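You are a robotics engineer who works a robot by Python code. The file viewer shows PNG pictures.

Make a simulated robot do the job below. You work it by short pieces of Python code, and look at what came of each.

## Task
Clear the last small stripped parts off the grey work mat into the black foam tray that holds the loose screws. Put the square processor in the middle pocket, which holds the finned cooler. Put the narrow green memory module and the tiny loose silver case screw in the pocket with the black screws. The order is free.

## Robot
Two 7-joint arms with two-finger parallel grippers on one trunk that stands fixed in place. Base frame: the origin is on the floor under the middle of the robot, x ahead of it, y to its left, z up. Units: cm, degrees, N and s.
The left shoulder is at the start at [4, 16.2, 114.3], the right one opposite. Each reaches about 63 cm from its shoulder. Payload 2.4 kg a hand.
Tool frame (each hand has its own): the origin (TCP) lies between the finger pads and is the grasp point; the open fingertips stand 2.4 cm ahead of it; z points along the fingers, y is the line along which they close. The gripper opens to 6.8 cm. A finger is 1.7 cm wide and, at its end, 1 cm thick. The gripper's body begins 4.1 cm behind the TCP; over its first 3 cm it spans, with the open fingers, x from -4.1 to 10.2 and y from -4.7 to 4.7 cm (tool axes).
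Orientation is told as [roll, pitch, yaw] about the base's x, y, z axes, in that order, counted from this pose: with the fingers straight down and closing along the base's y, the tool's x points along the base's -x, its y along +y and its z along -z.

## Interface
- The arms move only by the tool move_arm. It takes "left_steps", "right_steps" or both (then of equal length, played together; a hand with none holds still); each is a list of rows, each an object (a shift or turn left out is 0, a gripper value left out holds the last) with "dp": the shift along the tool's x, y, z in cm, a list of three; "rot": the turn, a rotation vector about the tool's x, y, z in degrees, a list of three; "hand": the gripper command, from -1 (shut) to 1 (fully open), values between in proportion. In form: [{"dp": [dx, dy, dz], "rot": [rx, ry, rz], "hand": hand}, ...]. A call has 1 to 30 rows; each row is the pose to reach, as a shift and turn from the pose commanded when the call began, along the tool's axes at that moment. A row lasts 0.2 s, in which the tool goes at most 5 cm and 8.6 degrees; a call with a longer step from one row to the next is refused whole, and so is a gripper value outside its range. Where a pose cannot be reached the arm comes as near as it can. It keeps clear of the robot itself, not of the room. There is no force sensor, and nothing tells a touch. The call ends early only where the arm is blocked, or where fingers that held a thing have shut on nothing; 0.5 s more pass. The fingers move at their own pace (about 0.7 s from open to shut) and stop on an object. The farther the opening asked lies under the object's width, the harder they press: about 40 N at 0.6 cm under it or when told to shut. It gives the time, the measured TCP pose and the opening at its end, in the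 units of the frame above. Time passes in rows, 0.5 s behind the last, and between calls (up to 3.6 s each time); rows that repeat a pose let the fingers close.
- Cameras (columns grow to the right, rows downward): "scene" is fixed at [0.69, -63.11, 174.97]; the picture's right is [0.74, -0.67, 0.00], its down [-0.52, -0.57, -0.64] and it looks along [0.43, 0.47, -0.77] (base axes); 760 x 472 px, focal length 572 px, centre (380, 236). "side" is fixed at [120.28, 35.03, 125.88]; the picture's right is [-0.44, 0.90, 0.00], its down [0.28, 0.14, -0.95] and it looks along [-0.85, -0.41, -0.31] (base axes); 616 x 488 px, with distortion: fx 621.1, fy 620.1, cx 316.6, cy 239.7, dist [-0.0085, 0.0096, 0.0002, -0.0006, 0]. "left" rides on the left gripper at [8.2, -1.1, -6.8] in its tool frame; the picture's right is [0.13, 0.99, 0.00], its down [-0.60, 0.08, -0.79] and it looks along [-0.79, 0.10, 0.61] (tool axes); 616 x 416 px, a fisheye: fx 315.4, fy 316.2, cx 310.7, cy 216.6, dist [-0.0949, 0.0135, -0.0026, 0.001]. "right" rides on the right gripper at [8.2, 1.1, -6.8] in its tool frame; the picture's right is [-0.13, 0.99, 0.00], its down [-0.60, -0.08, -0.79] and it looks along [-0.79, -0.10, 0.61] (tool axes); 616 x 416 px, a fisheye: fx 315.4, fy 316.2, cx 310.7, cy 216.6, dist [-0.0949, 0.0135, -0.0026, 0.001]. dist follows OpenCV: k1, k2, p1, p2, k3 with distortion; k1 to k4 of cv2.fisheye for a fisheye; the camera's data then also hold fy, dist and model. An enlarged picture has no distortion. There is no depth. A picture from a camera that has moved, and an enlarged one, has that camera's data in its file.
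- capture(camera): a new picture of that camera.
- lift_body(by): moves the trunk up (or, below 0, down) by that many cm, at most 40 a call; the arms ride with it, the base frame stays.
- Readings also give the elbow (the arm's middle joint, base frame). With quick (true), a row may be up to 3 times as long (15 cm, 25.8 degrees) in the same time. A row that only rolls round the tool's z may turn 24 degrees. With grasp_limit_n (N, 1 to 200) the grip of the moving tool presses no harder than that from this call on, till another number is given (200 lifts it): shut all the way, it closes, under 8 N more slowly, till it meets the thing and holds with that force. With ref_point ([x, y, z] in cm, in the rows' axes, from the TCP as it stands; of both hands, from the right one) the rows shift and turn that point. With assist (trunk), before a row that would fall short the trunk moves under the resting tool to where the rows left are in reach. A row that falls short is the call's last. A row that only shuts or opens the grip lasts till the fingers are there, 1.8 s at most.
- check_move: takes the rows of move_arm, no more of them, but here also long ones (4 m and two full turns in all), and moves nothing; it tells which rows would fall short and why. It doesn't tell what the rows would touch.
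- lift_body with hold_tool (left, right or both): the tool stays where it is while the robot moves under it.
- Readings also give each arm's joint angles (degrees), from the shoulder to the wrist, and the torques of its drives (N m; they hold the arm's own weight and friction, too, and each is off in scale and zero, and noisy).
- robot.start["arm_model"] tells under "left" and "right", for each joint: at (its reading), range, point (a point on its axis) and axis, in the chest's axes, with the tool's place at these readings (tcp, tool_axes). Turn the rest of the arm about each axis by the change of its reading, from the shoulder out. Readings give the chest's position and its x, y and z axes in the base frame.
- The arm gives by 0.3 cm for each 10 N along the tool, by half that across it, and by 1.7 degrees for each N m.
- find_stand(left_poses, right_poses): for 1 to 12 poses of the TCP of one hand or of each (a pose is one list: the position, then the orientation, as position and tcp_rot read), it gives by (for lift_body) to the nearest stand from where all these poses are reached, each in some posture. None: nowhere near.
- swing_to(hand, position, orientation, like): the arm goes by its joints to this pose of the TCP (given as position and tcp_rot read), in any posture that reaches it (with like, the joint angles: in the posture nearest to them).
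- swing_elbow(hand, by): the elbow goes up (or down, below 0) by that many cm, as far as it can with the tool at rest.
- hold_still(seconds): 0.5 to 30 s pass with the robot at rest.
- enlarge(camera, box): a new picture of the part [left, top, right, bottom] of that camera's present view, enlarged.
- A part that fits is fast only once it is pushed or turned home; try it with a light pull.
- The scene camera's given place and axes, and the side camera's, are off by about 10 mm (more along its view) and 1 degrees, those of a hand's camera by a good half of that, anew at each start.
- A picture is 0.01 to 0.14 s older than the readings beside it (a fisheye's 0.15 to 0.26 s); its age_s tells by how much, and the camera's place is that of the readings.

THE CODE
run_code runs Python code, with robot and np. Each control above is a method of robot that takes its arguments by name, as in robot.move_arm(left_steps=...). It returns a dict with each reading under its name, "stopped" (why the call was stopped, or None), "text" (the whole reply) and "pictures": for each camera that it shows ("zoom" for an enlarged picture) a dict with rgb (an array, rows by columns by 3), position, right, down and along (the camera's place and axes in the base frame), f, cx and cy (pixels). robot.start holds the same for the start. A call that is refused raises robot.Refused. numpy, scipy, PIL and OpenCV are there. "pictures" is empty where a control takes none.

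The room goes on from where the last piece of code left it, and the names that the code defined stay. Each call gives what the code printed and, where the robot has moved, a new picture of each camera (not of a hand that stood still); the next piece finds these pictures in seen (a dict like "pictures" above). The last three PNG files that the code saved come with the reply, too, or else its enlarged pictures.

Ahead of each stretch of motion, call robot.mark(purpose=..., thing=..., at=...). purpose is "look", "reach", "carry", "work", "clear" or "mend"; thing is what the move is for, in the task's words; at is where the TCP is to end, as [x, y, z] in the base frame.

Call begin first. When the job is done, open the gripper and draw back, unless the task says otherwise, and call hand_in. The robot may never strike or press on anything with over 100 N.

Request:
begin()

```text
The code runs in /workdir/runs/start0.
time: 0.0
left_position: [37.99, 29.66, 106.12]
left_tcp_rot: [0.1, -0.1, 0.0]
left_gripper_width: 6.79
left_joint angles: [97.7, 61.7, -73.7, 86.6, 90.3, -108.8, 25.2]
left_joint torques: [8.02, -0.14, 3.43, 0.42, -0.03, -0.04, -0.02]
left_elbow: [17.63, 35.87, 115.65]
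right_position: [21.84, -24.38, 106.67]
right_tcp_rot: [-0.1, 0.2, 0.1]
right_gripper_width: 6.8
right_joint angles: [52.7, 81.5, -16.8, 138.9, 110.8, -114.6, 58.1]
right_joint torques: [3.69, 3.53, 2.53, -0.79, 0.08, -0.01, 0.02]
right_elbow: [8.72, -39.81, 113.19]
trunk travel left (down, up): [-35.7, 49.2]
chest position: [2.56, -0.02, 114.38]
chest axes: [[0.9963, 0.0002, -0.0865], [-0.0002, 1.0, 0.0], [0.0865, 0.0, 0.9963]]
at 0 s; pictures: scene, right, left, side
```

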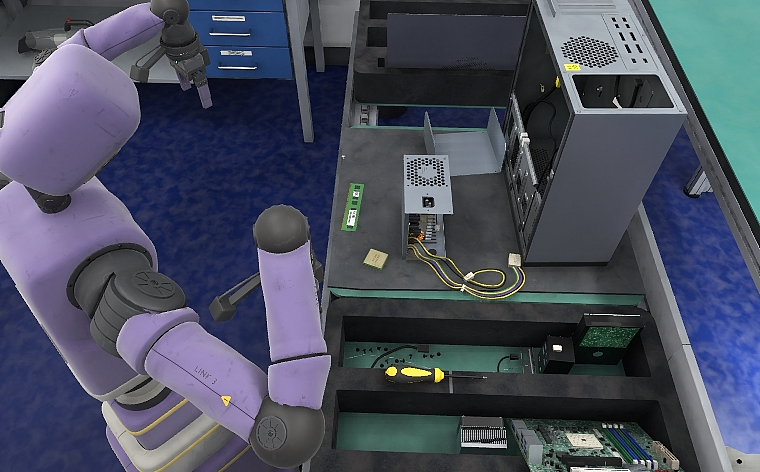

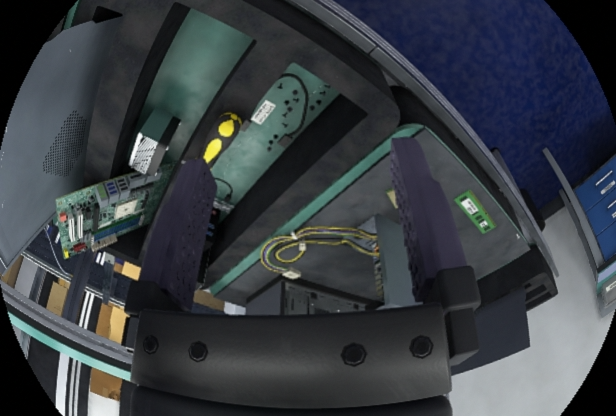

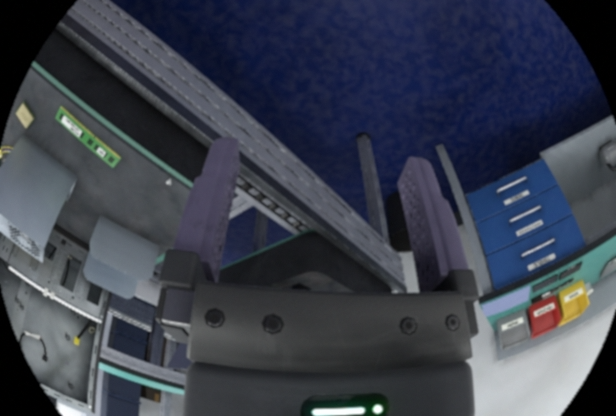

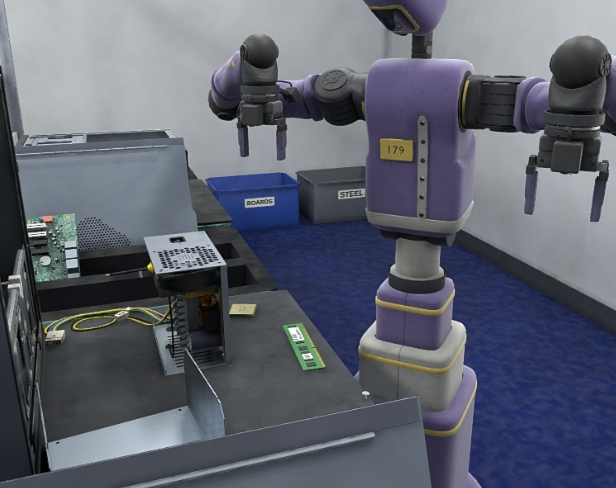

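```python
import json
from PIL import Image
s=robot.start
print(s.keys())
print(json.dumps(s['arm_model'],default=str))
for k,p in s['pictures'].items():
    print(k,{a:b for a,b in p.items() if a!='rgb'})
z1=robot.enlarge(camera='scene',box=[320,140,440,280])
print(z1['text']); print({a:b for a,b in z1['pictures']['zoom'].items() if a!='rgb'}, z1['pictures']['zoom']['rgb'].shape)
z2=robot.enlarge(camera='side',box=[215,285,395,420])
z3=robot.enlarge(camera='scene',box=[320,290,560,472])
```

```text
dict_keys(['stopped', 'text', 'time', 'left_position', 'left_tcp_rot', 'left_gripper_width', 'left_joint angles', 'left_joint torques', 'left_elbow', 'right_position', 'right_tcp_rot', 'right_gripper_width', 'right_joint angles', 'right_joint torques', 'right_elbow', 'trunk travel left (down, up)', 'chest position', 'chest axes', 'pictures', 'arm_model'])
{"left": {"at": [97.71, 61.7, -73.69, 86.62, 90.26, -108.8, 25.2], "range": [[-66.0, 170.0], [-23.0, 147.0], [-147.0, 147.0], [2.0, 144.0], [-164.0, 164.0], [-115.0, 115.0], [-172.0, 172.0]], "point": [[1.55, 10.11, 0.0], [1.55, 16.22, 0.01], [4.92, 22.54, 0.47], [14.87, 36.09, 2.61], [21.8, 35.62, 5.53], [34.18, 29.58, 11.5], [34.68, 29.58, 6.02]], "axis": [[0.0, -1.0, 0.0], [-0.1381, 0.0, 0.9904], [-0.4696, -0.8805, -0.0655], [0.3773, -0.1331, -0.9165], [-0.8245, 0.4024, -0.3979], [-0.4234, -0.9051, -0.038], [-0.0897, 0.0002, 0.996]], "slides": [false, false, false, false, false, false, false], "tcp": [35.67, 29.58, -5.03], "tool_axes": [[-0.996, -0.0007, -0.0897], [-0.0006, 1.0, -0.0003], [0.0897, -0.0002, -0.996]]}, "right": {"at": [52.69, 81.45, -16.83, 138.88, 110.78, -114.58, 58.13], "range": [[-66.0, 170.0], [-23.0, 147.0], [-147.0, 147.0], [2.0, 144.0], [-164.0, 164.0], [-115.0, 115.0], [-172.0, 172.0]], "point": [[1.55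, -10.11, 0.0], [1.55, -16.23, 0.0], [2.4, -23.32, -0.64], [6.5, -39.77, -0.59], [11.4, -35.92, 3.64], [18.02, -24.31, 10.49], [18.51, -24.32, 5.01]], "axis": [[0.0, -1.0, 0.0], [-0.6031, 0.0, -0.7977], [0.1185, -0.9889, -0.0896], [-0.5804, -0.1422, 0.8018], [0.4405, 0.7733, 0.4561], [0.8463, -0.5272, 0.0766], [0.0893, -0.0013, -0.996]], "slides": [false, false, false, false, false, false, false], "tcp": [19.5, -24.33, -6.04], "tool_axes": [[-0.996, -0.0009, -0.0893], [-0.0007, 1.0, -0.0014], [0.0893, -0.0013, -0.996]]}}
scene {'position': array([  0.69, -63.11, 174.97]), 'right': array([ 0.7407, -0.6718,  0.    ]), 'down': array([-0.5181, -0.5712, -0.6366]), 'along': array([ 0.4277,  0.4716, -0.7712]), 'f': 571.5, 'cx': 380.0, 'cy': 236.0, 'age_s': 0.024}
right {'position': array([ 13.57, -23.27, 113.4 ]), 'right': array([ 1.310e-01,  9.914e-01, -1.000e-04]), 'down': array([ 0.6044, -0.0798,  0.7926]), 'along': array([ 0.7858, -0.1039, -0.6097]), 'f': 315.4, 'cx': 310.7, 'cy': 216.6, 'fy': 316.2, 'dist': array([-0.0949,  0.0135, -0.0026,  0.001 ]), 'model': 'fisheye', 'age_s': 0.221}
left {'position': array([ 29.67,  28.56, 112.77]), 'right': array([-1.307e-01,  9.914e-01, -1.000e-04]), 'down': array([0.6041, 0.0797, 0.793 ]), 'along': array([ 0.7861,  0.1035, -0.6093]), 'f': 315.4, 'cx': 310.7, 'cy': 216.6, 'fy': 316.2, 'dist': array([-0.0949,  0.0135, -0.0026,  0.001 ]), 'model': 'fisheye', 'age_s': 0.22}
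side {'position': array([120.28,  35.03, 125.88]), 'right': array([-0.4363,  0.8998,  0.    ]), 'down': array([ 0.2819,  0.1367, -0.9497]), 'along': array([-0.8545, -0.4143, -0.3133]), 'f': 621.1, 'cx': 316.6, 'cy': 239.7, 'fy': 620.1, 'dist': array([-0.0085,  0.0096,  0.0002, -0.0006,  0.    ]), 'model': 'radial', 'age_s': 0.023}
3.37 times; it has an f, cx and cy of its own
{'position': array([  0.69, -63.11, 174.97]), 'right': array([ 0.7407, -0.6718,  0.    ]), 'down': array([-0.5181, -0.5712, -0.6366]), 'along': array([ 0.4277,  0.4716, -0.7712]), 'f': 1926.6, 'cx': 380.0, 'cy': 323.7, 'age_s': 0.024} (472, 760, 3)
at 0 s; pictures: 002_zoom.png, 003_zoom.png, 004_zoom.png
```

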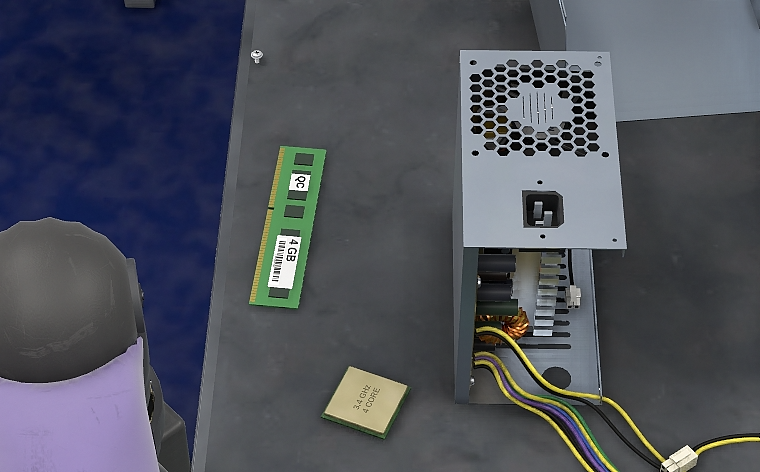

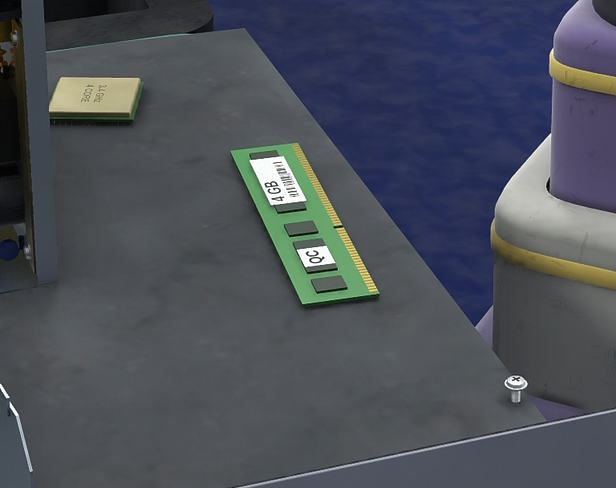

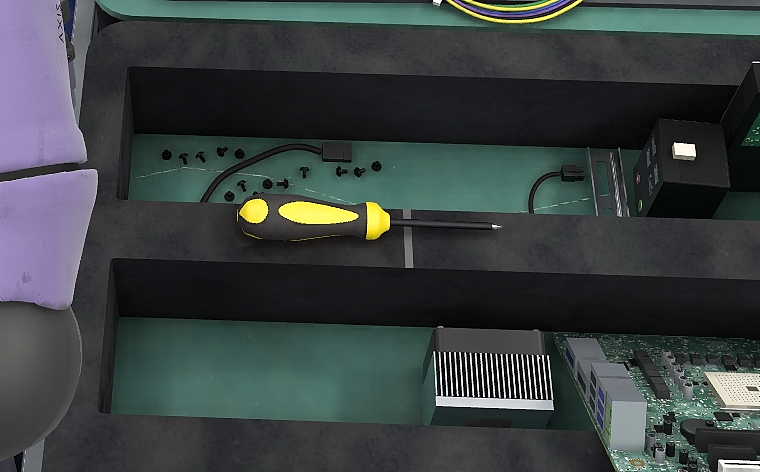

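```python
import cv2
def ray(p,u,v):
    m=p.get('model')
    fx=p['f']; fy=p.get('fy',fx)
    K=np.array([[fx,0,p['cx']],[0,fy,p['cy']],[0,0,1]])
    pt=np.array([[[u,v]]],float)
    if m=='fisheye': x,y=cv2.fisheye.undistortPoints(pt,K,np.array(p['dist'],float))[0,0]
    elif m=='radial': x,y=cv2.undistortPoints(pt,K,np.array(p['dist'],float))[0,0]
    else: x,y=(u-p['cx'])/fx,(v-p['cy'])/fy
    d=x*np.array(p['right'])+y*np.array(p['down'])+np.array(p['along'])
    return np.array(p['position'],float), d/np.linalg.norm(d)
def proj(p,X):
    d=np.array(X,float)-p['position']
    c=np.array([d@p['right'],d@p['down'],d@p['along']])
    fx=p['f']; fy=p.get('fy',fx); m=p.get('model')
    if m=='fisheye':
        r=np.hypot(c[0],c[1]); th=np.arctan2(r,c[2]); k=p['dist']
        td=th*(1+k[0]*th**2+k[1]*th**4+k[2]*th**6+k[3]*th**8)
        return np.array([p['cx']+fx*td*c[0]/r,p['cy']+fy*td*c[1]/r])
    K=np.array([[fx,0,p['cx']],[0,fy,p['cy']],[0,0,1]])
    return cv2.projectPoints(c[None],np.zeros(3),np.zeros(3),K,np.array(p['dist'],float) if m=='radial' else None)[0][0,0]
def onz(p,u,v,z):
    o,d=ray(p,u,v); return o+d*(z-o[2])/d[2]
def tri(*obs):
    A=np.zeros((3,3));b=np.zeros(3);R=[]
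    for p,u,v in obs:
        o,d=ray(p,u,v);M=np.eye(3)-np.outer(d,d);A+=M;b+=M@o;R.append((M,o))
    X=np.linalg.solve(A,b)
    return X.round(2),[round(float(np.linalg.norm(M@(X-o))),2) for M,o in R]
np.set_printoptions(suppress=True,precision=2)
Z1=z1['pictures']['zoom'];Z2=z2['pictures']['zoom'];Z3=z3['pictures']['zoom']
P0=s['pictures']
print('screw',tri((Z1,256.5,55),(Z2,516,382)))
print('screw+hand',tri((Z1,256.5,55),(Z2,516,382),(P0['left'],168,182),(P0['right'],517,236)))
print('ram corners')
for a,b in [((280,146),(379,294)),((326,150),(302,304)),((298,307),(231,151)),((249,303),(298,143))]:
    print(tri((Z1,*a),(Z2,*b)))
print('cpu')
for a,b in [((350,366),(131,113)),((408,385),(50,112)),((384,433),(61,77)),((324,413),(140,78))]:
    print(tri((Z1,*a),(Z2,*b)))
z4=robot.enlarge(camera='side',box=[340,375,400,420])
z5=robot.enlarge(camera='side',box=[215,290,280,330])
z6=robot.enlarge(camera='right',box=[100,0,400,260])
```

```text
screw (array([59.87, 13.19, 86.15]), [0.97, 0.97])
screw+hand (array([60.05, 12.79, 85.87]), [1.49, 0.47, 0.51, 1.22])
ram corners
(array([55.83,  6.06, 85.64]), [0.92, 0.92])
(array([57.82,  3.83, 85.65]), [0.9, 0.9])
(array([47.81, -4.85, 85.58]), [0.76, 0.76])
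(array([45.8 , -2.64, 85.58]), [0.77, 0.77])
cpu
(array([ 46.99, -10.41,  85.83]), [0.68, 0.68])
(array([ 48.56, -13.68,  85.83]), [0.63, 0.63])
(array([ 45.18, -15.31,  85.84]), [0.63, 0.63])
(array([ 43.58, -12.  ,  85.83]), [0.69, 0.69])
at 0 s; pictures: 005_zoom.png, 006_zoom.png, 007_zoom.png
```

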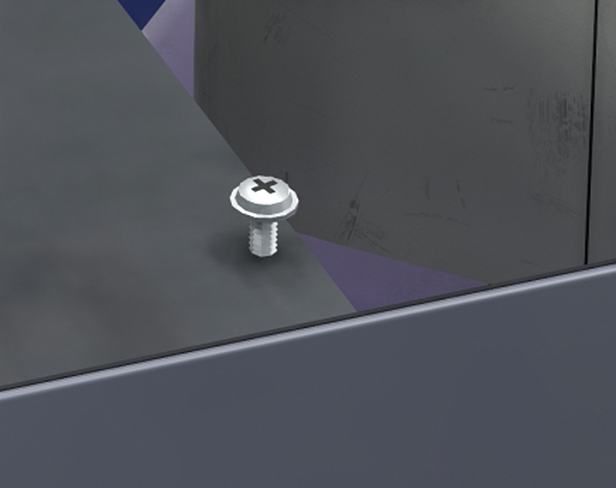

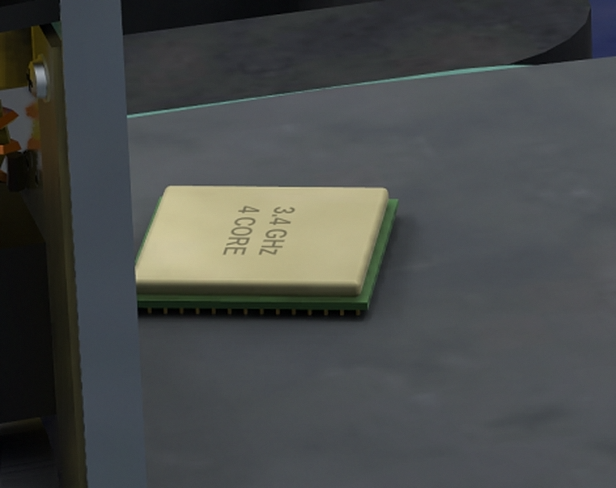

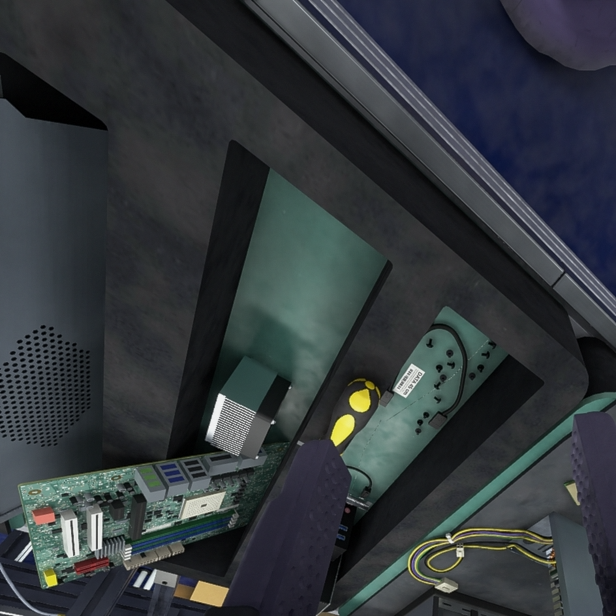

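```python
Z4=z4['pictures']['zoom'];Z5=z5['pictures']['zoom'];Z6=z6['pictures']['zoom']
def zoom(cam,box):
    r=robot.enlarge(camera=cam,box=box); p=r['pictures']['zoom']; print(cam,box,r['text'],p['rgb'].shape); return p
Z7=zoom('left',[5,85,185,215])
Z8=zoom('right',[430,170,540,260])
Z9=zoom('right',[370,170,420,220])
print({a:b for a,b in Z7.items() if a!='rgb'})
```

```text
left [5, 85, 185, 215] 0.91 times; it has an f, cx and cy of its own (616, 616, 3)
right [430, 170, 540, 260] 3.40 times; it has an f, cx and cy of its own (616, 616, 3)
right [370, 170, 420, 220] 7.29 times; it has an f, cx and cy of its own (616, 616, 3)
{'position': array([ 29.67,  28.56, 112.77]), 'right': array([-0.13,  0.99, -0.  ]), 'down': array([0.6 , 0.08, 0.79]), 'along': array([ 0.79,  0.1 , -0.61]), 'f': 288.0, 'cx': 617.4, 'cy': 617.4, 'age_s': 0.22}
at 0 s; pictures: 008_zoom.png, 009_zoom.png, 010_zoom.png
```

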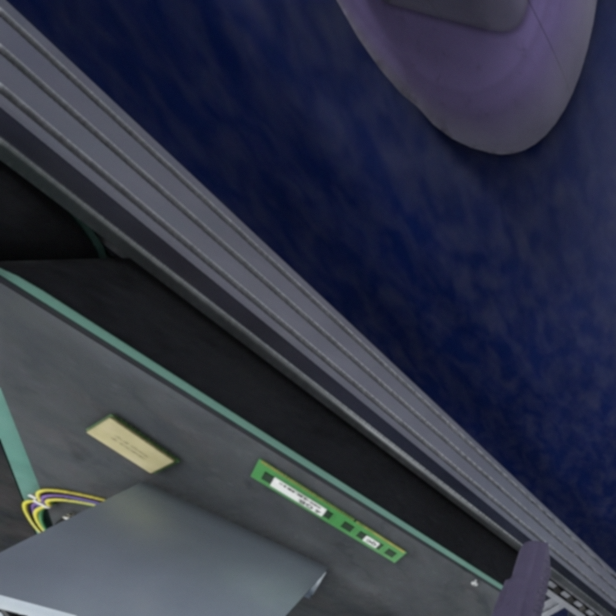

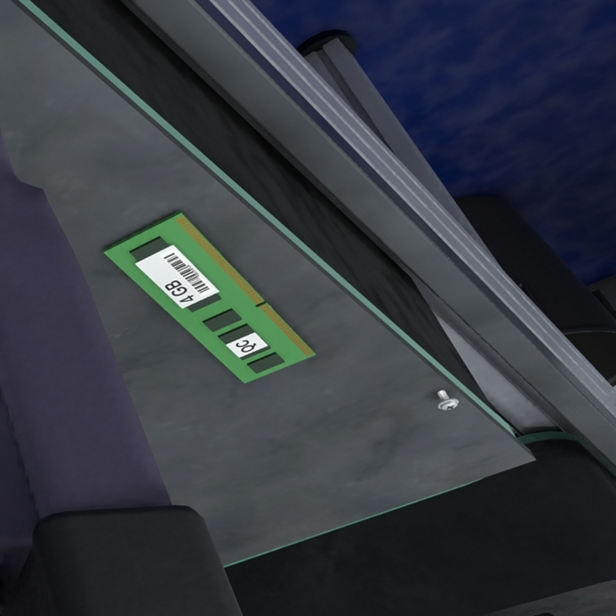

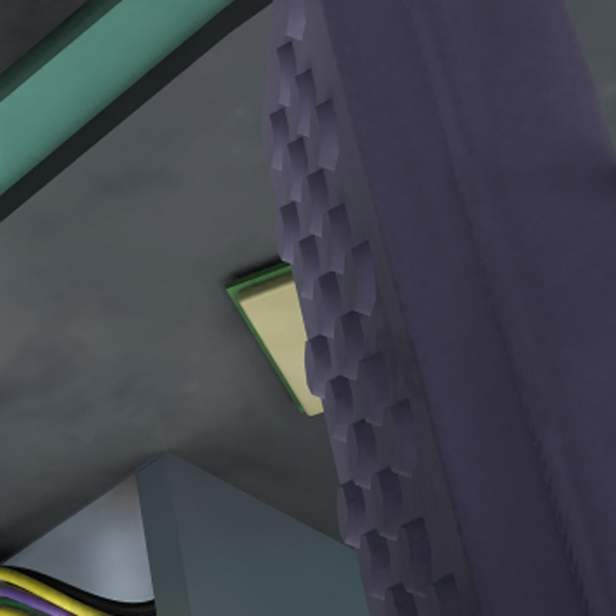

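```python
Z10=zoom('side',[215,85,315,170])
Z11=zoom('side',[505,140,616,230])
Z12=zoom('scene',[140,40,250,120])
```

```text
side [215, 85, 315, 170] 5.73 times; it has an f, cx and cy of its own (488, 616, 3)
side [505, 140, 616, 230] 5.40 times; it has an f, cx and cy of its own (488, 616, 3)
scene [140, 40, 250, 120] 5.90 times; it has an f, cx and cy of its own (472, 760, 3)
at 0 s; pictures: 011_zoom.png, 012_zoom.png, 013_zoom.png
```

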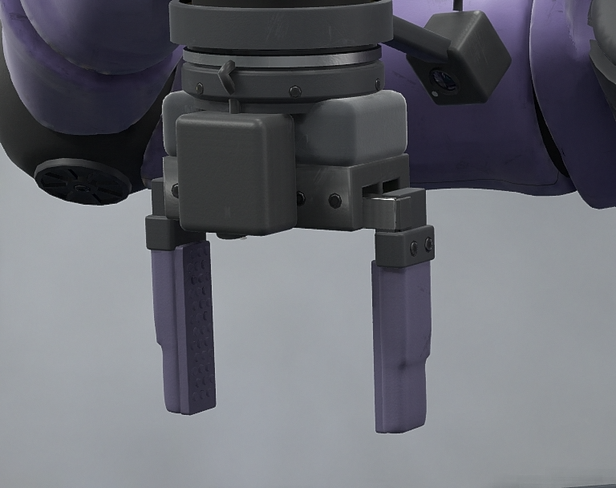

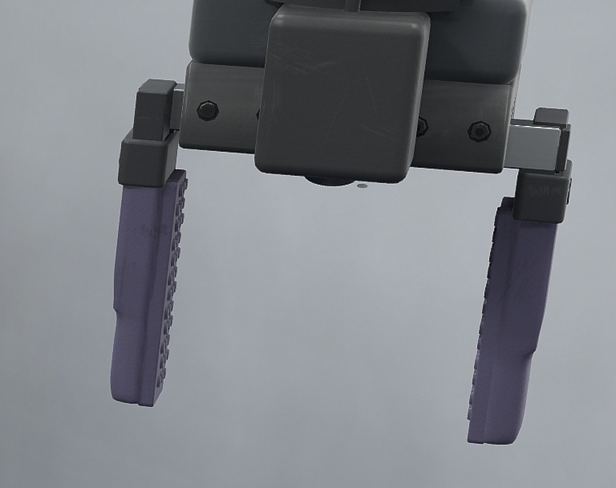

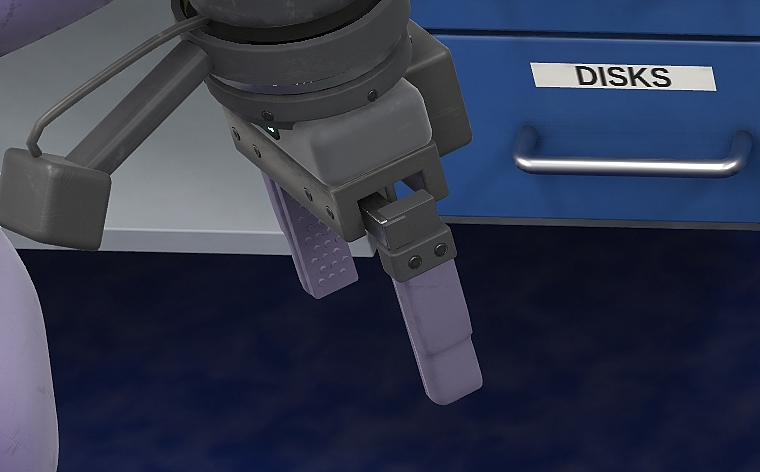

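```python
from scipy.spatial.transform import Rotation as Rot
from scipy.optimize import least_squares
R0=np.diag([-1.,1,-1])
def Rtool(rpy): return Rot.from_euler('xyz',rpy,degrees=True).as_matrix()@R0
def tp(r,hand,p): return np.array(r[hand+'_position'])+Rtool(r[hand+'_tcp_rot'])@np.array(p,float)
for nm,Z,h in [('Z10',Z10,'right'),('Z11',Z11,'left'),('Z12',Z12,'left'),('R',P0['right'],'right'),('L',P0['left'],'left')]:
    print(nm)
    for y in (-4.4,-3.4,3.4,4.4):
        print(y,[ (x,proj(Z,tp(s,h,[x,y,2.4])).round(1)) for x in (-.85,.85)])
Z13=zoom('right',[150,110,470,300])
Z14=zoom('left',[170,110,470,300])
```

```text
Z10
-4.4 [(-0.85, array([150.8, 408.3])), (0.85, array([178.6, 399.6]))]
-3.4 [(-0.85, array([176.7, 410.8])), (0.85, array([204.4, 402. ]))]
3.4 [(-0.85, array([358.3, 428.4])), (0.85, array([384.3, 419.2]))]
4.4 [(-0.85, array([385.7, 431.1])), (0.85, array([411.5, 421.8]))]
Z11
-4.4 [(-0.85, array([101.6, 405.5])), (0.85, array([112.2, 388.5]))]
-3.4 [(-0.85, array([144.9, 410.5])), (0.85, array([154.8, 393.2]))]
3.4 [(-0.85, array([452.2, 445.5])), (0.85, array([456.8, 427. ]))]
4.4 [(-0.85, array([499.3, 450.9])), (0.85, array([503. , 432.2]))]
Z12
-4.4 [(-0.85, array([542.9, 413.6])), (0.85, array([499. , 435.3]))]
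-3.4 [(-0.85, array([526.8, 399.6])), (0.85, array([483. , 421.2]))]
3.4 [(-0.85, array([420.6, 307.9])), (0.85, array([377.4, 328.2]))]
4.4 [(-0.85, array([405.5, 294.8])), (0.85, array([362.3, 315. ]))]
R
-4.4 [(-0.85, array([214. , 187.5])), (0.85, array([200.2, 159.8]))]
-3.4 [(-0.85, array([234.7, 184.9])), (0.85, array([222.2, 156.2]))]
3.4 [(-0.85, array([394.6, 169.9])), (0.85, array([396.8, 138. ]))]
4.4 [(-0.85, array([417.3, 168.5])), (0.85, array([421.5, 137.1]))]
L
-4.4 [(-0.85, array([203.8, 170.9])), (0.85, array([199.4, 139.5]))]
-3.4 [(-0.85, array([226.4, 172.3])), (0.85, array([224.1, 140.5]))]
3.4 [(-0.85, array([386.6, 187. ])), (0.85, array([399. , 158.3]))]
4.4 [(-0.85, array([407.3, 189.6])), (0.85, array([421. , 161.9]))]
right [150, 110, 470, 300] 1.60 times; it has an f, cx and cy of its own (616, 616, 3)
left [170, 110, 470, 300] 1.74 times; it has an f, cx and cy of its own (616, 616, 3)
at 0 s; pictures: 014_zoom.png, 015_zoom.png
```

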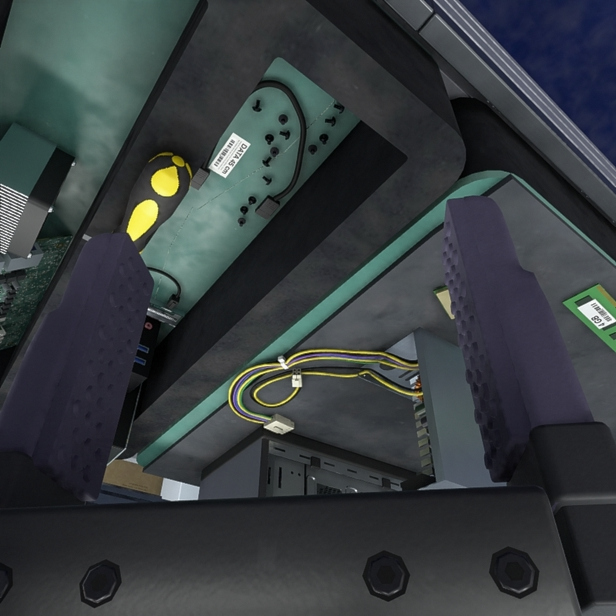

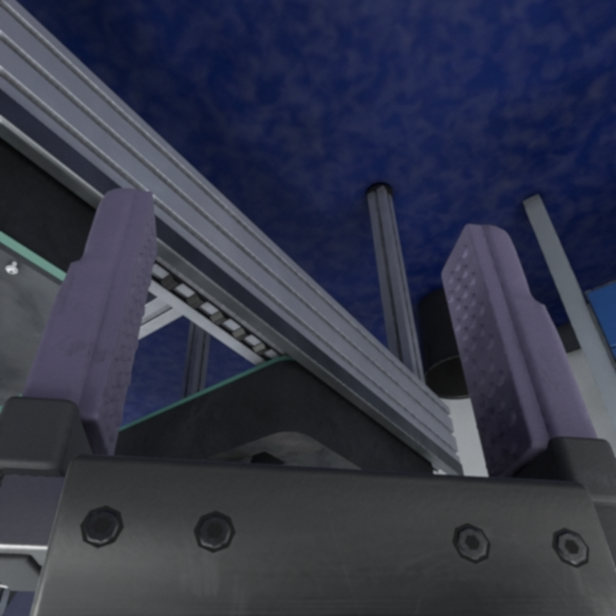

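```python
def camR(p): return np.stack([p['right'],p['down'],p['along']],1)
def corr(p,c):
    q=dict(p); R=camR(p)
    q['position']=np.array(p['position'])+R@c[:3]
    R2=R@Rot.from_rotvec(np.radians(c[3:6])).as_matrix()
    q['right'],q['down'],q['along']=R2.T
    return q
CAMS=['scene','side','left','right']
# observations: (cam, picture, point id, u, v, sigma)
OBS=[]
def add(cam,Z,pid,u,v,sg=1.5): OBS.append((cam,Z,pid,u,v,sg))
def K_(h,x,y,r=None): return ('K',tuple(tp(r or s,h,[x,y,2.4])))
add('side',Z10,K_('right',-.85,-3.5),189,415,3);add('side',Z10,K_('right',.85,-3.5),216,406,3);add('side',Z10,K_('right',-.85,3.5),376,432,3)
add('side',Z11,K_('left',-.85,-3.5),153,406,4);add('side',Z11,K_('left',-.85,3.5),468,443,4)
add('scene',Z12,K_('left',.85,3.5),318,299,3);add('scene',Z12,K_('left',-.85,3.5),358,279,3)
add('right',Z13,K_('right',.85,-3.5),126,233,3);add('right',Z13,K_('right',-.85,-3.5),154,280,3);add('right',Z13,K_('right',.85,3.5),447,199,3)
add('left',Z14,K_('left',.85,-3.5),152,192,3);add('left',Z14,K_('left',.85,3.5),467,224,3);add('left',Z14,K_('left',-.85,3.5),442,272,3)
for i,uv in enumerate([(150,344),(198,351),(353,354),(421,346)]): add('right',P0['right'],('B','right',i),*uv,1.5)
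for i,uv in [(1,(100,583)),(2,(386,576)),(3,(514,572))]: add('right',Z13,('B','right',i),*uv,2)
for i,uv in enumerate([(102,526),(214,531),(472,543),(570,547)]): add('left',Z14,('B','left',i),*uv,2)
for i,uv in enumerate([(330,212),(308,195),(257,151),(236,134)]): add('scene',Z12,('B','left',i),*uv,3)
pts={'rA':[('scene',Z1,280,146),('side',Z2,379,294),('right',Z8,315,355),('left',Z7,406,553)],
'rB':[('scene',Z1,326,150),('side',Z2,302,304),('right',Z8,245,382),('left',Z7,397,563)],
'rC':[('scene',Z1,298,307),('side',Z2,231,151),('right',Z8,104,252),('left',Z7,251,476)],
'rD':[('scene',Z1,249,303),('side',Z2,298,143),('right',Z8,181,212),('left',Z7,260,459)],
'screw':[('scene',Z1,256.5,54),('side',Z4,264,186),('right',Z8,449,405),('left',Z14,12,270)],
'c0':[('scene',Z1,350,366),('side',Z2,131,112),('left',Z7,172,461)],
'c1':[('scene',Z1,407,385),('side',Z2,50,111),('left',Z7,151,473)],
'c2':[('scene',Z1,383,432),('side',Z2,61,77),('left',Z7,87,431)],
'c3':[('scene',Z1,324,413),('side',Z2,140,78),('left',Z7,108,417)],
'm1':[('scene',Z3,111,258),('right',Z6,392,261)],
'm2':[('scene',Z3,97,412),('right',Z6,231,139)],
'p1':[('scene',Z3,127,67),('right',Z6,544,382),('right',Z13,408,157)],
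'p2':[('scene',Z3,117,199),('right',Z6,444,305),('right',Z13,277,56)],
'pb':[('scene',Z3,135,134),('right',Z6,509,354),('right',Z13,359,121)],
'conn':[('scene',P0['scene'],514,259),('side',P0['side'],55,335),('right',Z13,279,425)],
'sata':[('scene',Z3,337,149),('right',Z13,268,209)],
'sdcap':[('scene',Z3,254,210),('right',Z13,165,181)],
}
for k,l in pts.items():
    for c,Z,u,v in l: add(c,Z,k,u,v,4 if Z is Z4 else 1.5)
def BA(verbose=True):
    ids=sorted({o[2] for o in OBS if isinstance(o[2],str)})
    X0=[tri(*[(o[1],o[3],o[4]) for o in OBS if o[2]==i])[0] for i in ids]
    def un(x):
        return {c:x[6*i:6*i+6] for i,c in enumerate(CAMS)},x[24:28],{k:x[28+3*i:31+3*i] for i,k in enumerate(ids)}
    def res(x,show=False):
        C,b,X=un(x);r=[]
        for cam,Z,pid,u,v,sg in OBS:
            if isinstance(pid,str): P=X[pid]
            elif pid[0]=='K': P=np.array(pid[1])
            else: P=tp(s,pid[1],[b[0],[-b[2],-b[1],b[1],b[2]][pid[2]],b[3]])
            e=(proj(corr(Z,C[cam]),P)-[u,v]); r+=list(e/sg)
            if show and np.abs(e/sg).max()>1.5: print('  ',cam,pid,e)
        for c in CAMS:
            k=1 if c in('scene','side') else .6
            r+=list(C[c]/(k*np.array([.7,.7,1.3,.7,.7,.7])))
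        zs=np.array([X[k][2] for k in('rA','rB','rC','rD')]); r+=list((zs-zs.mean())/.03)
        return np.array(r)
    x0=np.r_[np.zeros(24),1.5,1.5,3,-5,np.concatenate(X0)]
    f=least_squares(res,x0,loss='soft_l1'); C,b,X=un(f.x)
    sd=np.sqrt(np.diag(np.linalg.inv(f.jac.T@f.jac)));Cs,bs,Xs=un(sd)
    if verbose:
        res(f.x,True);print('cost',f.cost,'b',b)
        for c in CAMS: print(c,C[c],Cs[c])
        for k in ids: print(k,X[k],Xs[k])
    return C,X
C,X=BA()
print(np.linalg.norm(X['rA']-X['rD']),np.linalg.norm(X['rA']-X['rB']))
```

```text
scene pb [  0.45 -11.35]
cost 19.05180596773489 b [ 1.97  1.59  2.89 -5.02]
scene [ 0.28  0.26 -0.35 -0.44  0.7   0.45] [0.51 0.49 0.32 0.25 0.28 0.15]
side [ 0.04  0.06 -0.26  0.05 -0.27  0.17] [0.36 0.36 0.23 0.2  0.19 0.18]
left [-0.45  0.14 -0.53 -0.25 -0.46 -0.04] [0.03 0.07 0.08 0.28 0.15 0.14]
right [ 0.48 -0.09  0.62  0.32  0.09 -0.39] [0.03 0.06 0.07 0.22 0.13 0.16]
c0 [ 47.04 -11.75  85.49] [0.12 0.11 0.11]
c1 [ 48.57 -15.04  85.5 ] [0.12 0.11 0.12]
c2 [ 45.24 -16.6   85.49] [0.12 0.11 0.11]
c3 [ 43.68 -13.29  85.48] [0.12 0.11 0.1 ]
conn [ 65.63 -33.01  85.75] [0.23 0.19 0.23]
m1 [ 23.08 -29.26  84.32] [0.16 0.11 0.37]
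m2 [ 16.26 -36.21  84.3 ] [0.12 0.13 0.26]
p1 [ 33.24 -19.1   84.36] [0.21 0.11 0.33]
p2 [ 26.16 -26.32  84.28] [0.15 0.09 0.31]
pb [ 31.42 -22.01  82.47] [0.2  0.11 0.37]
rA [56.19  4.85 85.16] [0.14 0.1  0.1 ]
rB [58.13  2.6  85.15] [0.14 0.11 0.11]
rC [47.98 -6.13 85.16] [0.12 0.09 0.1 ]
rD [46.02 -3.86 85.15] [0.11 0.08 0.1 ]
sata [ 43.54 -30.64  74.93] [0.25 0.15 0.4 ]
screw [60.29 12.03 85.72] [0.15 0.1  0.12]
sdcap [ 31.37 -34.    86.94] [0.15 0.12 0.24]
13.397210635048152 2.9665840077885663
at 0 s; pictures: none, as the robot has not moved
```

```python
OBS[:]=[o for o in OBS if o[2]!='pb']
C,X=BA()
Z15=zoom('scene',[330,305,460,395])
Z16=zoom('right',[235,50,375,160])
Z17=zoom('side',[20,215,290,325])
```

```text
cost 11.48109389439216 b [ 1.97  1.58  2.89 -5.03]
scene [ 0.3   0.29 -0.42 -0.43  0.7   0.46] [0.52 0.5  0.32 0.26 0.28 0.15]
side [-0.01  0.03 -0.3   0.03 -0.25  0.19] [0.36 0.36 0.23 0.2  0.19 0.18]
left [-0.44  0.14 -0.53 -0.25 -0.49 -0.03] [0.03 0.07 0.08 0.28 0.15 0.14]
right [ 0.48 -0.09  0.62  0.34  0.06 -0.37] [0.03 0.06 0.07 0.22 0.13 0.16]
c0 [ 47.04 -11.78  85.48] [0.12 0.11 0.11]
c1 [ 48.56 -15.07  85.49] [0.12 0.11 0.12]
c2 [ 45.23 -16.63  85.48] [0.12 0.11 0.11]
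c3 [ 43.67 -13.32  85.46] [0.12 0.11 0.1 ]
conn [ 65.62 -33.05  85.74] [0.23 0.19 0.23]
m1 [ 23.08 -29.28  84.25] [0.16 0.11 0.36]
m2 [ 16.25 -36.24  84.24] [0.13 0.13 0.26]
p1 [ 33.24 -19.11  84.33] [0.21 0.11 0.33]
p2 [ 26.17 -26.33  84.22] [0.15 0.09 0.31]
rA [56.19  4.83 85.15] [0.14 0.1  0.1 ]
rB [58.13  2.58 85.15] [0.14 0.11 0.11]
rC [47.97 -6.15 85.15] [0.12 0.09 0.1 ]
rD [46.01 -3.88 85.15] [0.11 0.08 0.1 ]
sata [ 43.54 -30.67  74.88] [0.25 0.15 0.39]
screw [60.29 12.   85.71] [0.15 0.1  0.12]
sdcap [ 31.37 -34.02  86.89] [0.15 0.12 0.24]
scene [330, 305, 460, 395] 5.24 times; it has an f, cx and cy of its own (472, 760, 3)
right [235, 50, 375, 160] 3.75 times; it has an f, cx and cy of its own (616, 616, 3)
side [20, 215, 290, 325] 2.28 times; it has an f, cx and cy of its own (488, 616, 3)
at 0 s; pictures: 016_zoom.png, 017_zoom.png, 018_zoom.png
```

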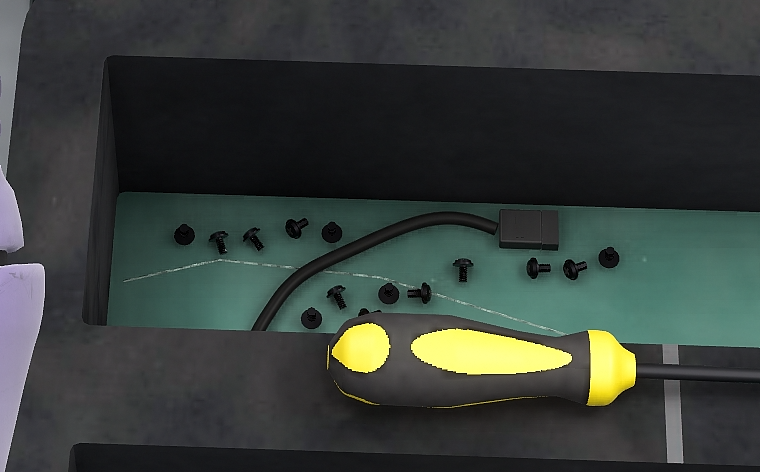

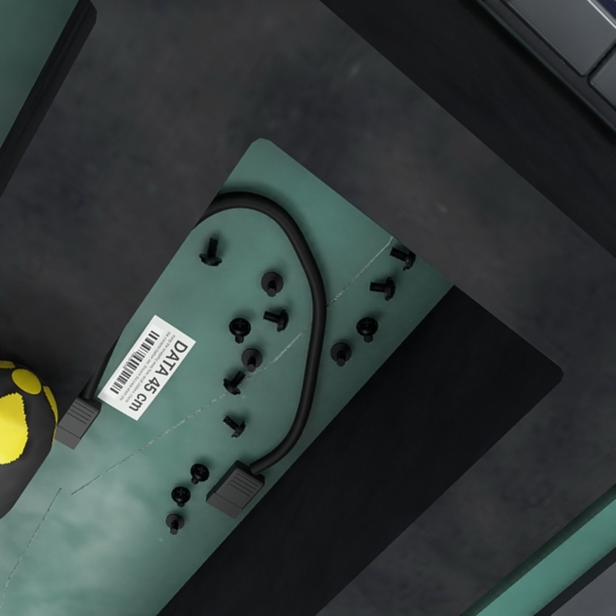

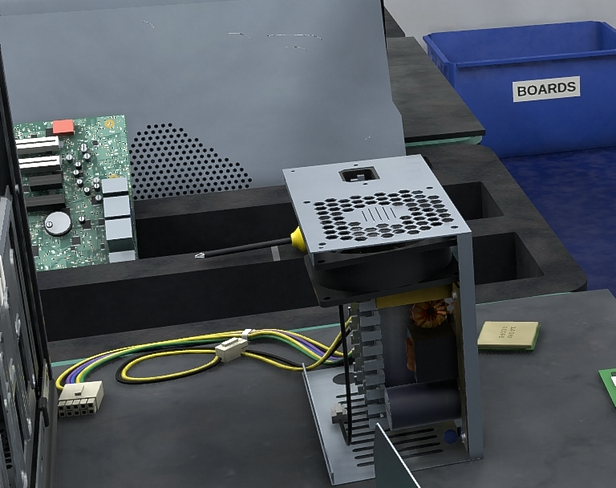

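```python
more={'s1':[('scene',Z15,609,257),('right',Z16,174,523)],'s2':[('scene',Z15,332,231),('right',Z16,341,354)],
's3':[('scene',Z15,312,317),('right',Z16,272,283)],'s4':[('scene',Z15,389,293),('right',Z16,252,358)],
'speck':[('scene',Z15,629,255),('right',Z16,161,540)],'scr':[('scene',Z15,221,260),('right',Z16,392,239)],
'p1':[('side',Z17,545,276),('scene',Z15,106,55),('right',Z16,565,373)],'p2':[('side',Z17,515,232),('scene',Z15,82,325),('right',Z16,259,135)],
'm1':[('side',Z17,504,216),('scene',Z15,71,443)],'m2':[('side',Z17,481,181)],
'sdtip':[('side',Z17,196,256),('scene',Z3,502,227)],
'psuA':[('side',Z17,471,232),('scene',Z1,460,51)],'psuB':[('side',Z17,419,155),('scene',Z1,464,247)],'psuC':[('side',Z17,283,169),('scene',Z1,626,249)],'psuD':[('side',Z17,307,251),('scene',Z1,610,53)]}
for k,l in more.items():
    for c,Z,u,v in l: add(c,Z,k,u,v,2.5)
C,X=BA()
def cz(cam,Z): return corr(Z,C[cam])
a=onz(cz('scene',Z3),127,67,84.3); b=onz(cz('scene',Z3),735,85,84.3)
U=(b-a)/np.linalg.norm(b-a); print('pocket dir',np.degrees(np.arctan2(U[1],U[0])))
V=np.array([-U[1],U[0],0]); O=np.r_[X['p1'][:2],0]
def uv(P): P=np.array(P,float); return np.array([(P-O)@U,(P-O)@V,P[2]]).round(2)
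def xy(u,v,z): return O+u*U+v*V+np.array([0,0,z])
for k in X: print(k,uv(X[k]))
```

```text
cost 13.60748011487657 b [ 1.96  1.59  2.89 -5.03]
scene [ 0.52  0.21 -0.48 -0.49  0.6   0.46] [0.48 0.45 0.29 0.23 0.26 0.15]
side [ 0.01 -0.03 -0.29  0.   -0.26  0.23] [0.28 0.35 0.21 0.19 0.15 0.18]
left [-0.44  0.14 -0.54 -0.23 -0.51 -0.03] [0.03 0.06 0.08 0.27 0.14 0.14]
right [ 0.48 -0.08  0.62  0.34  0.04 -0.38] [0.03 0.06 0.07 0.22 0.12 0.13]
c0 [ 47.03 -11.81  85.49] [0.12 0.1  0.11]
c1 [ 48.55 -15.11  85.5 ] [0.12 0.1  0.12]
c2 [ 45.22 -16.67  85.48] [0.11 0.1  0.11]
c3 [ 43.66 -13.35  85.47] [0.11 0.09 0.1 ]
conn [ 65.61 -33.07  85.75] [0.23 0.18 0.23]
m1 [ 23.16 -29.29  84.16] [0.12 0.1  0.19]
m2 [ 16.26 -36.28  84.19] [0.12 0.11 0.18]
p1 [ 33.39 -19.08  84.14] [0.12 0.07 0.15]
p2 [ 26.2  -26.33  84.12] [0.11 0.07 0.16]
psuA [60.34 -6.91 98.83] [0.19 0.17 0.17]
psuB [ 49.97 -17.83  98.84] [0.18 0.17 0.17]
psuC [ 56.09 -23.73  98.87] [0.19 0.17 0.19]
psuD [ 66.56 -13.    98.9 ] [0.21 0.18 0.19]
rA [56.18  4.8  85.15] [0.13 0.09 0.1 ]
rB [58.11  2.55 85.15] [0.13 0.1  0.1 ]
rC [47.96 -6.17 85.15] [0.11 0.08 0.1 ]
rD [46.01 -3.91 85.15] [0.11 0.08 0.1 ]
s1 [ 44.85 -33.62  74.61] [0.21 0.12 0.3 ]
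s2 [ 38.07 -25.85  74.55] [0.2  0.11 0.32]
s3 [ 35.15 -27.87  74.47] [0.18 0.11 0.31]
s4 [ 37.91 -29.08  74.44] [0.19 0.11 0.3 ]
sata [ 43.58 -30.69  74.82] [0.24 0.14 0.36]
scr [ 34.45 -23.65  73.84] [0.2  0.11 0.35]
screw [60.28 11.98 85.71] [0.13 0.09 0.12]
sdcap [ 31.42 -34.06  86.82] [0.14 0.1  0.21]
sdtip [ 43.2  -45.31  84.82] [0.19 0.18 0.23]
speck [ 45.23 -34.21  75.13] [0.21 0.13 0.29]
pocket dir -44.79750597242169
c0 [ 4.56 14.77 85.49]
c1 [ 7.96 13.5  85.5 ]
c2 [ 6.7  10.05 85.48]
c3 [ 3.26 11.3  85.47]
conn [32.73 12.78 85.75]
m1 [ -0.06 -14.46  84.16]
m2 [ -0.03 -24.28  84.19]
p1 [ 0.    0.   84.14]
p2 [  0.02 -10.21  84.12]
psuA [10.56 27.62 98.83]
psuB [10.88 12.57 98.84]
psuC [19.39 12.7  98.87]
psuD [19.25 27.69 98.9 ]
rA [-0.65 33.   85.15]
rB [ 2.31 32.77 85.15]
rC [ 1.25 19.43 85.15]
rD [-1.73 19.66 85.15]
s1 [18.38 -2.24 74.61]
s2 [ 8.1  -1.5  74.55]
s3 [ 7.45 -4.99 74.47]
s4 [10.25 -3.91 74.44]
sata [15.42 -1.06 74.82]
scr [ 3.98 -2.5  73.84]
screw [-2.8  40.98 85.71]
sdcap [  9.16 -12.02  86.82]
sdtip [ 25.45 -11.7   84.82]
speck [19.07 -2.4  75.13]
at 0 s; pictures: none, as the robot has not moved
```

```python
def fs(hand,poses):
    try:
        r=robot.find_stand(**{hand+'_poses':[[float(v) for v in p] for p in poses]}); return r['text']
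    except robot.Refused as e: return 'REF '+str(e)
cpu=np.mean([X[k] for k in('c0','c1','c2','c3')],0); ram=np.mean([X[k] for k in('rA','rB','rC','rD')],0); scw=X['screw']
print(cpu,ram,scw)
d=(X['c0']-X['c3'])+(X['c1']-X['c2']); print('cpu ang',np.degrees(np.arctan2(d[1],d[0])))
d=(X['c1']-X['c0'])+(X['c2']-X['c3']); print('cpu ang',np.degrees(np.arctan2(d[1],d[0])))
d=(X['rA']-X['rD'])+(X['rB']-X['rC']); print('ram ang',np.degrees(np.arctan2(d[1],d[0])))
for h in('right','left'):
    for nm,P,yaws in [('cpu',np.r_[cpu[:2],87.4],(25,-65)),('ram',np.r_[ram[:2],87.4],(40.6,-139.4)),('screw',np.r_[scw[:2],87.5],(45,0,-45)),('p1 u6',xy(6,-5.1,76.7),(-45,135)),('p1 u13',xy(13,-5.1,76.7),(-45,135)),('p1 u26',xy(26,-5.1,76.7),(-45,135)),('p2',xy(13,-19.4,76.7),(-45,135))]:
        for y in yaws: print(h,nm,P,y,fs(h,[[*P,0,0,y]]))
```

```text
[ 46.11 -14.23  85.48] [52.06 -0.68 85.15] [60.28 11.98 85.71]
cpu ang 24.85038890341223
cpu ang -65.01584372048457
ram ang 40.61732822375914
right cpu [ 46.11 -14.23  87.4 ] 25 by: -20.0
right cpu [ 46.11 -14.23  87.4 ] -65 by: -20.0
right ram [52.06 -0.68 87.4 ] 40.6 by: None
right ram [52.06 -0.68 87.4 ] -139.4 by: None
right screw [60.28 11.98 87.5 ] 45 by: None
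right screw [60.28 11.98 87.5 ] 0 by: None
right screw [60.28 11.98 87.5 ] -45 by: None
right p1 u6 [ 34.05 -26.92  76.7 ] -45 by: -10.0
right p1 u6 [ 34.05 -26.92  76.7 ] 135 by: -10.0
right p1 u13 [ 39.02 -31.86  76.7 ] -45 by: -20.0
right p1 u13 [ 39.02 -31.86  76.7 ] 135 by: -20.0
right p1 u26 [ 48.24 -41.02  76.7 ] -45 by: None
right p1 u26 [ 48.24 -41.02  76.7 ] 135 by: None
right p2 [ 28.94 -42.    76.7 ] -45 by: -10.0
right p2 [ 28.94 -42.    76.7 ] 135 by: -10.0
left cpu [ 46.11 -14.23  87.4 ] 25 by: None
left cpu [ 46.11 -14.23  87.4 ] -65 by: None
left ram [52.06 -0.68 87.4 ] 40.6 by: None
left ram [52.06 -0.68 87.4 ] -139.4 by: None
left screw [60.28 11.98 87.5 ] 45 by: None
left screw [60.28 11.98 87.5 ] 0 by: None
left screw [60.28 11.98 87.5 ] -45 by: None
left p1 u6 [ 34.05 -26.92  76.7 ] -45 by: None
left p1 u6 [ 34.05 -26.92  76.7 ] 135 by: None
left p1 u13 [ 39.02 -31.86  76.7 ] -45 by: None
left p1 u13 [ 39.02 -31.86  76.7 ] 135 by: None
left p1 u26 [ 48.24 -41.02  76.7 ] -45 by: None
left p1 u26 [ 48.24 -41.02  76.7 ] 135 by: None
left p2 [ 28.94 -42.    76.7 ] -45 by: None
left p2 [ 28.94 -42.    76.7 ] 135 by: None
at 0 s; pictures: scene, side
```

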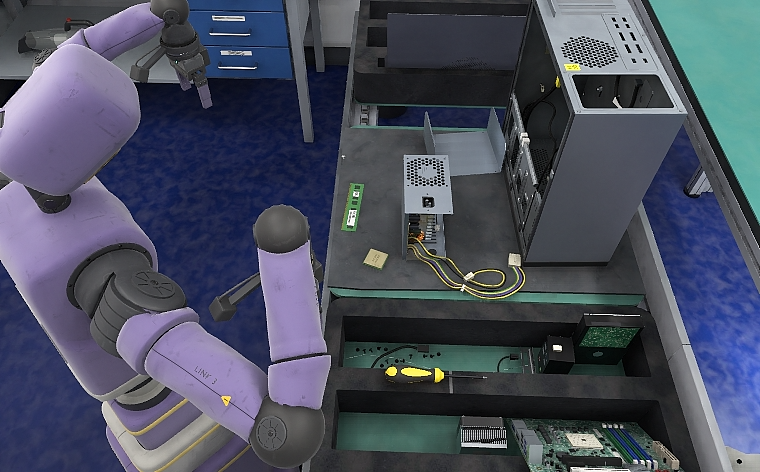

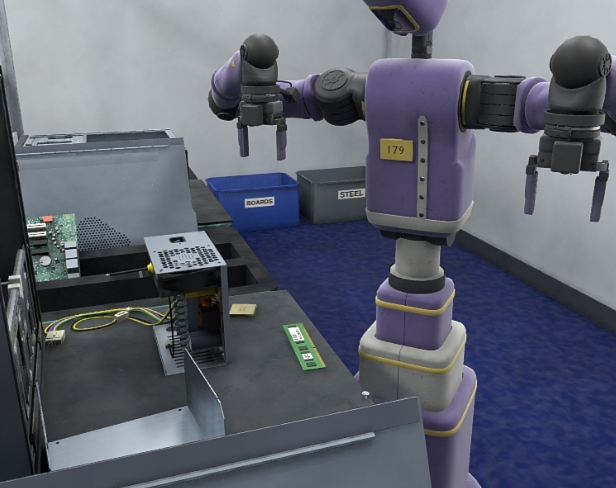

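```python
import time
t=time.time()
for z in (100,87.5,76.7,65,55,45):
    lo,hi=30,80;last=None
    for i in range(7):
        m=(lo+hi)/2; r=fs('left',[[m,16.2,z,0,0,0]])
        if 'None' in r: hi=m
        else: lo=m;last=r
    print(z,lo,last,time.time()-t)
for h,yaw in(('left',-5),('right',27)):
    for pit in(-15,-30,-40,-50,-60,-75,-90):
        print(h,pit,fs(h,[[*(np.r_[scw[:2],85.6]-2.1*Rtool([0,pit,yaw])[:,2]),0,pit,yaw]]))
```

```text
100 47.578125 by: 0.0 0.7420923709869385
87.5 49.921875 by: -20.0 1.4640090465545654
76.7 52.65625 by: -30.0 2.185866594314575
65 53.4375 by: -30.0 2.9331796169281006
55 51.875 by: -30.0 3.639955520629883
45 47.578125 by: -30.0 4.373324871063232
left -15 by: None
left -30 by: None
left -40 by: -20.0
left -50 by: -20.0
left -60 by: -20.0
left -75 by: -20.0
left -90 by: -20.0
right -15 by: None
right -30 by: None
right -40 by: None
right -50 by: None
right -60 by: -30.0
right -75 by: -30.0
right -90 by: -30.0
at 0 s; pictures: scene, side
```

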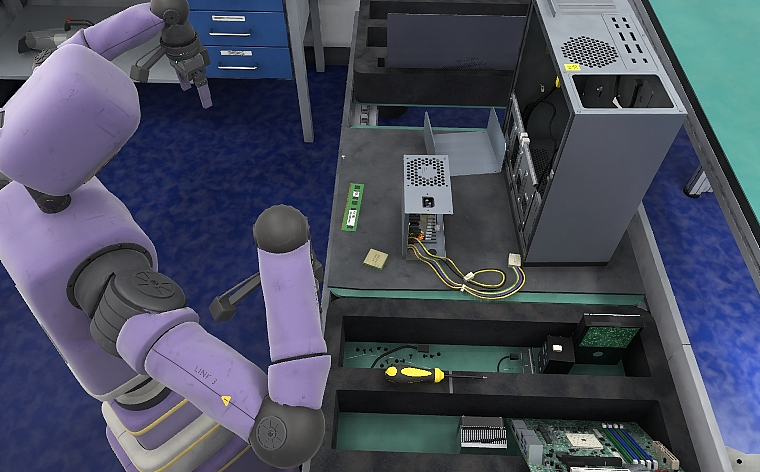

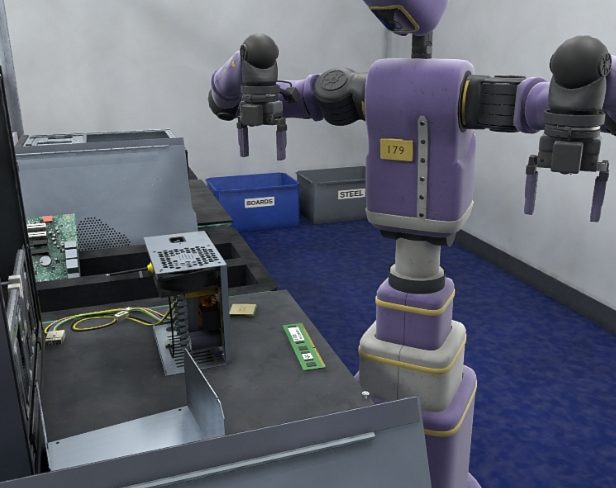

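```python
AM=s['arm_model']
def fk(h,q,chest):
    m=AM[h]; R=np.eye(3); t=np.zeros(3); P=[]
    for i in range(7):
        p=np.array(m['point'][i]); a=np.array(m['axis'][i]); a=a/np.linalg.norm(a)
        P.append(R@p+t)
        Ri=Rot.from_rotvec(a*np.radians(q[i]-m['at'][i])).as_matrix()
        t=t+R@(p-Ri@p); R=R@Ri
    cp,cR=chest
    return cp+cR@(R@np.array(m['tcp'])+t), cR@R@np.array(m['tool_axes']).T, np.array([cp+cR@p for p in P])
def chest_of(r): return np.array(r['chest position']),np.array(r['chest axes']).T
ch=chest_of(s)
p,R,P=fk('right',s['right_joint angles'],ch); print(p,R,P)
for q4 in (2,5,10,15,20,25,30,40):
    q=list(s['right_joint angles']);q[3]=q4
    P=fk('right',q,ch)[2]; print(q4,np.linalg.norm(P[5]-P[1]))
r=robot.check_move(left_steps=[{'dp':[-i*.7,-i*.5,0]} for i in range(1,25)])
print(r['text']); print({k:v for k,v in r.items() if k not in('text','pictures')})
Z18=zoom('side',[285,345,345,385])
Z19=zoom('right',[455,185,500,235])
Z20=zoom('scene',[355,235,430,285])
```

```text
[ 21.46 -24.36 106.69] [[-1. -0.  0.]
 [-0.  1. -0.]
 [-0. -0. -1.]] [[  4.11 -10.13 114.25]
 [  4.11 -16.25 114.25]
 [  4.9  -23.34 113.54]
 [  8.98 -39.79 113.25]
 [ 14.22 -35.94 117.04]
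 [ 21.41 -24.33 123.29]
 [ 21.42 -24.34 117.78]]
2 46.08550532675255
5 46.18595649095643
10 46.28312615047773
15 46.29233780222083
20 46.21357333753453
25 46.04698278159693
30 45.79288403311317
40 45.02426925761087
left hand would fall short: row 17, 18, 19, 20, 21, 22, 23, 24 (row 17: the arm is stretched; short by 0.6 cm and 0.0 degrees; no clear posture reaches the last pose from here; it does with the tool turned by [0.0, -30.0, 0.0] degrees about the base axes; with assist the robot looks for a place from which the rows are in reach)
{'stopped': None, 'left hand would fall short': 'row 17, 18, 19, 20, 21, 22, 23, 24 (row 17: the arm is stretched; short by 0.6 cm and 0.0 degrees; no clear posture reaches the last pose from here; it does with the tool turned by [0.0, -30.0, 0.0] degrees about the base axes; with assist the robot looks for a place from which the rows are in reach)'}
side [285, 345, 345, 385] 10.25 times; it has an f, cx and cy of its own (488, 616, 3)
right [455, 185, 500, 235] 7.29 times; it has an f, cx and cy of its own (616, 616, 3)
scene [355, 235, 430, 285] 9.44 times; it has an f, cx and cy of its own (472, 760, 3)
at 0 s; pictures: scene, side, 108_zoom.png, 109_zoom.png, 110_zoom.png
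```

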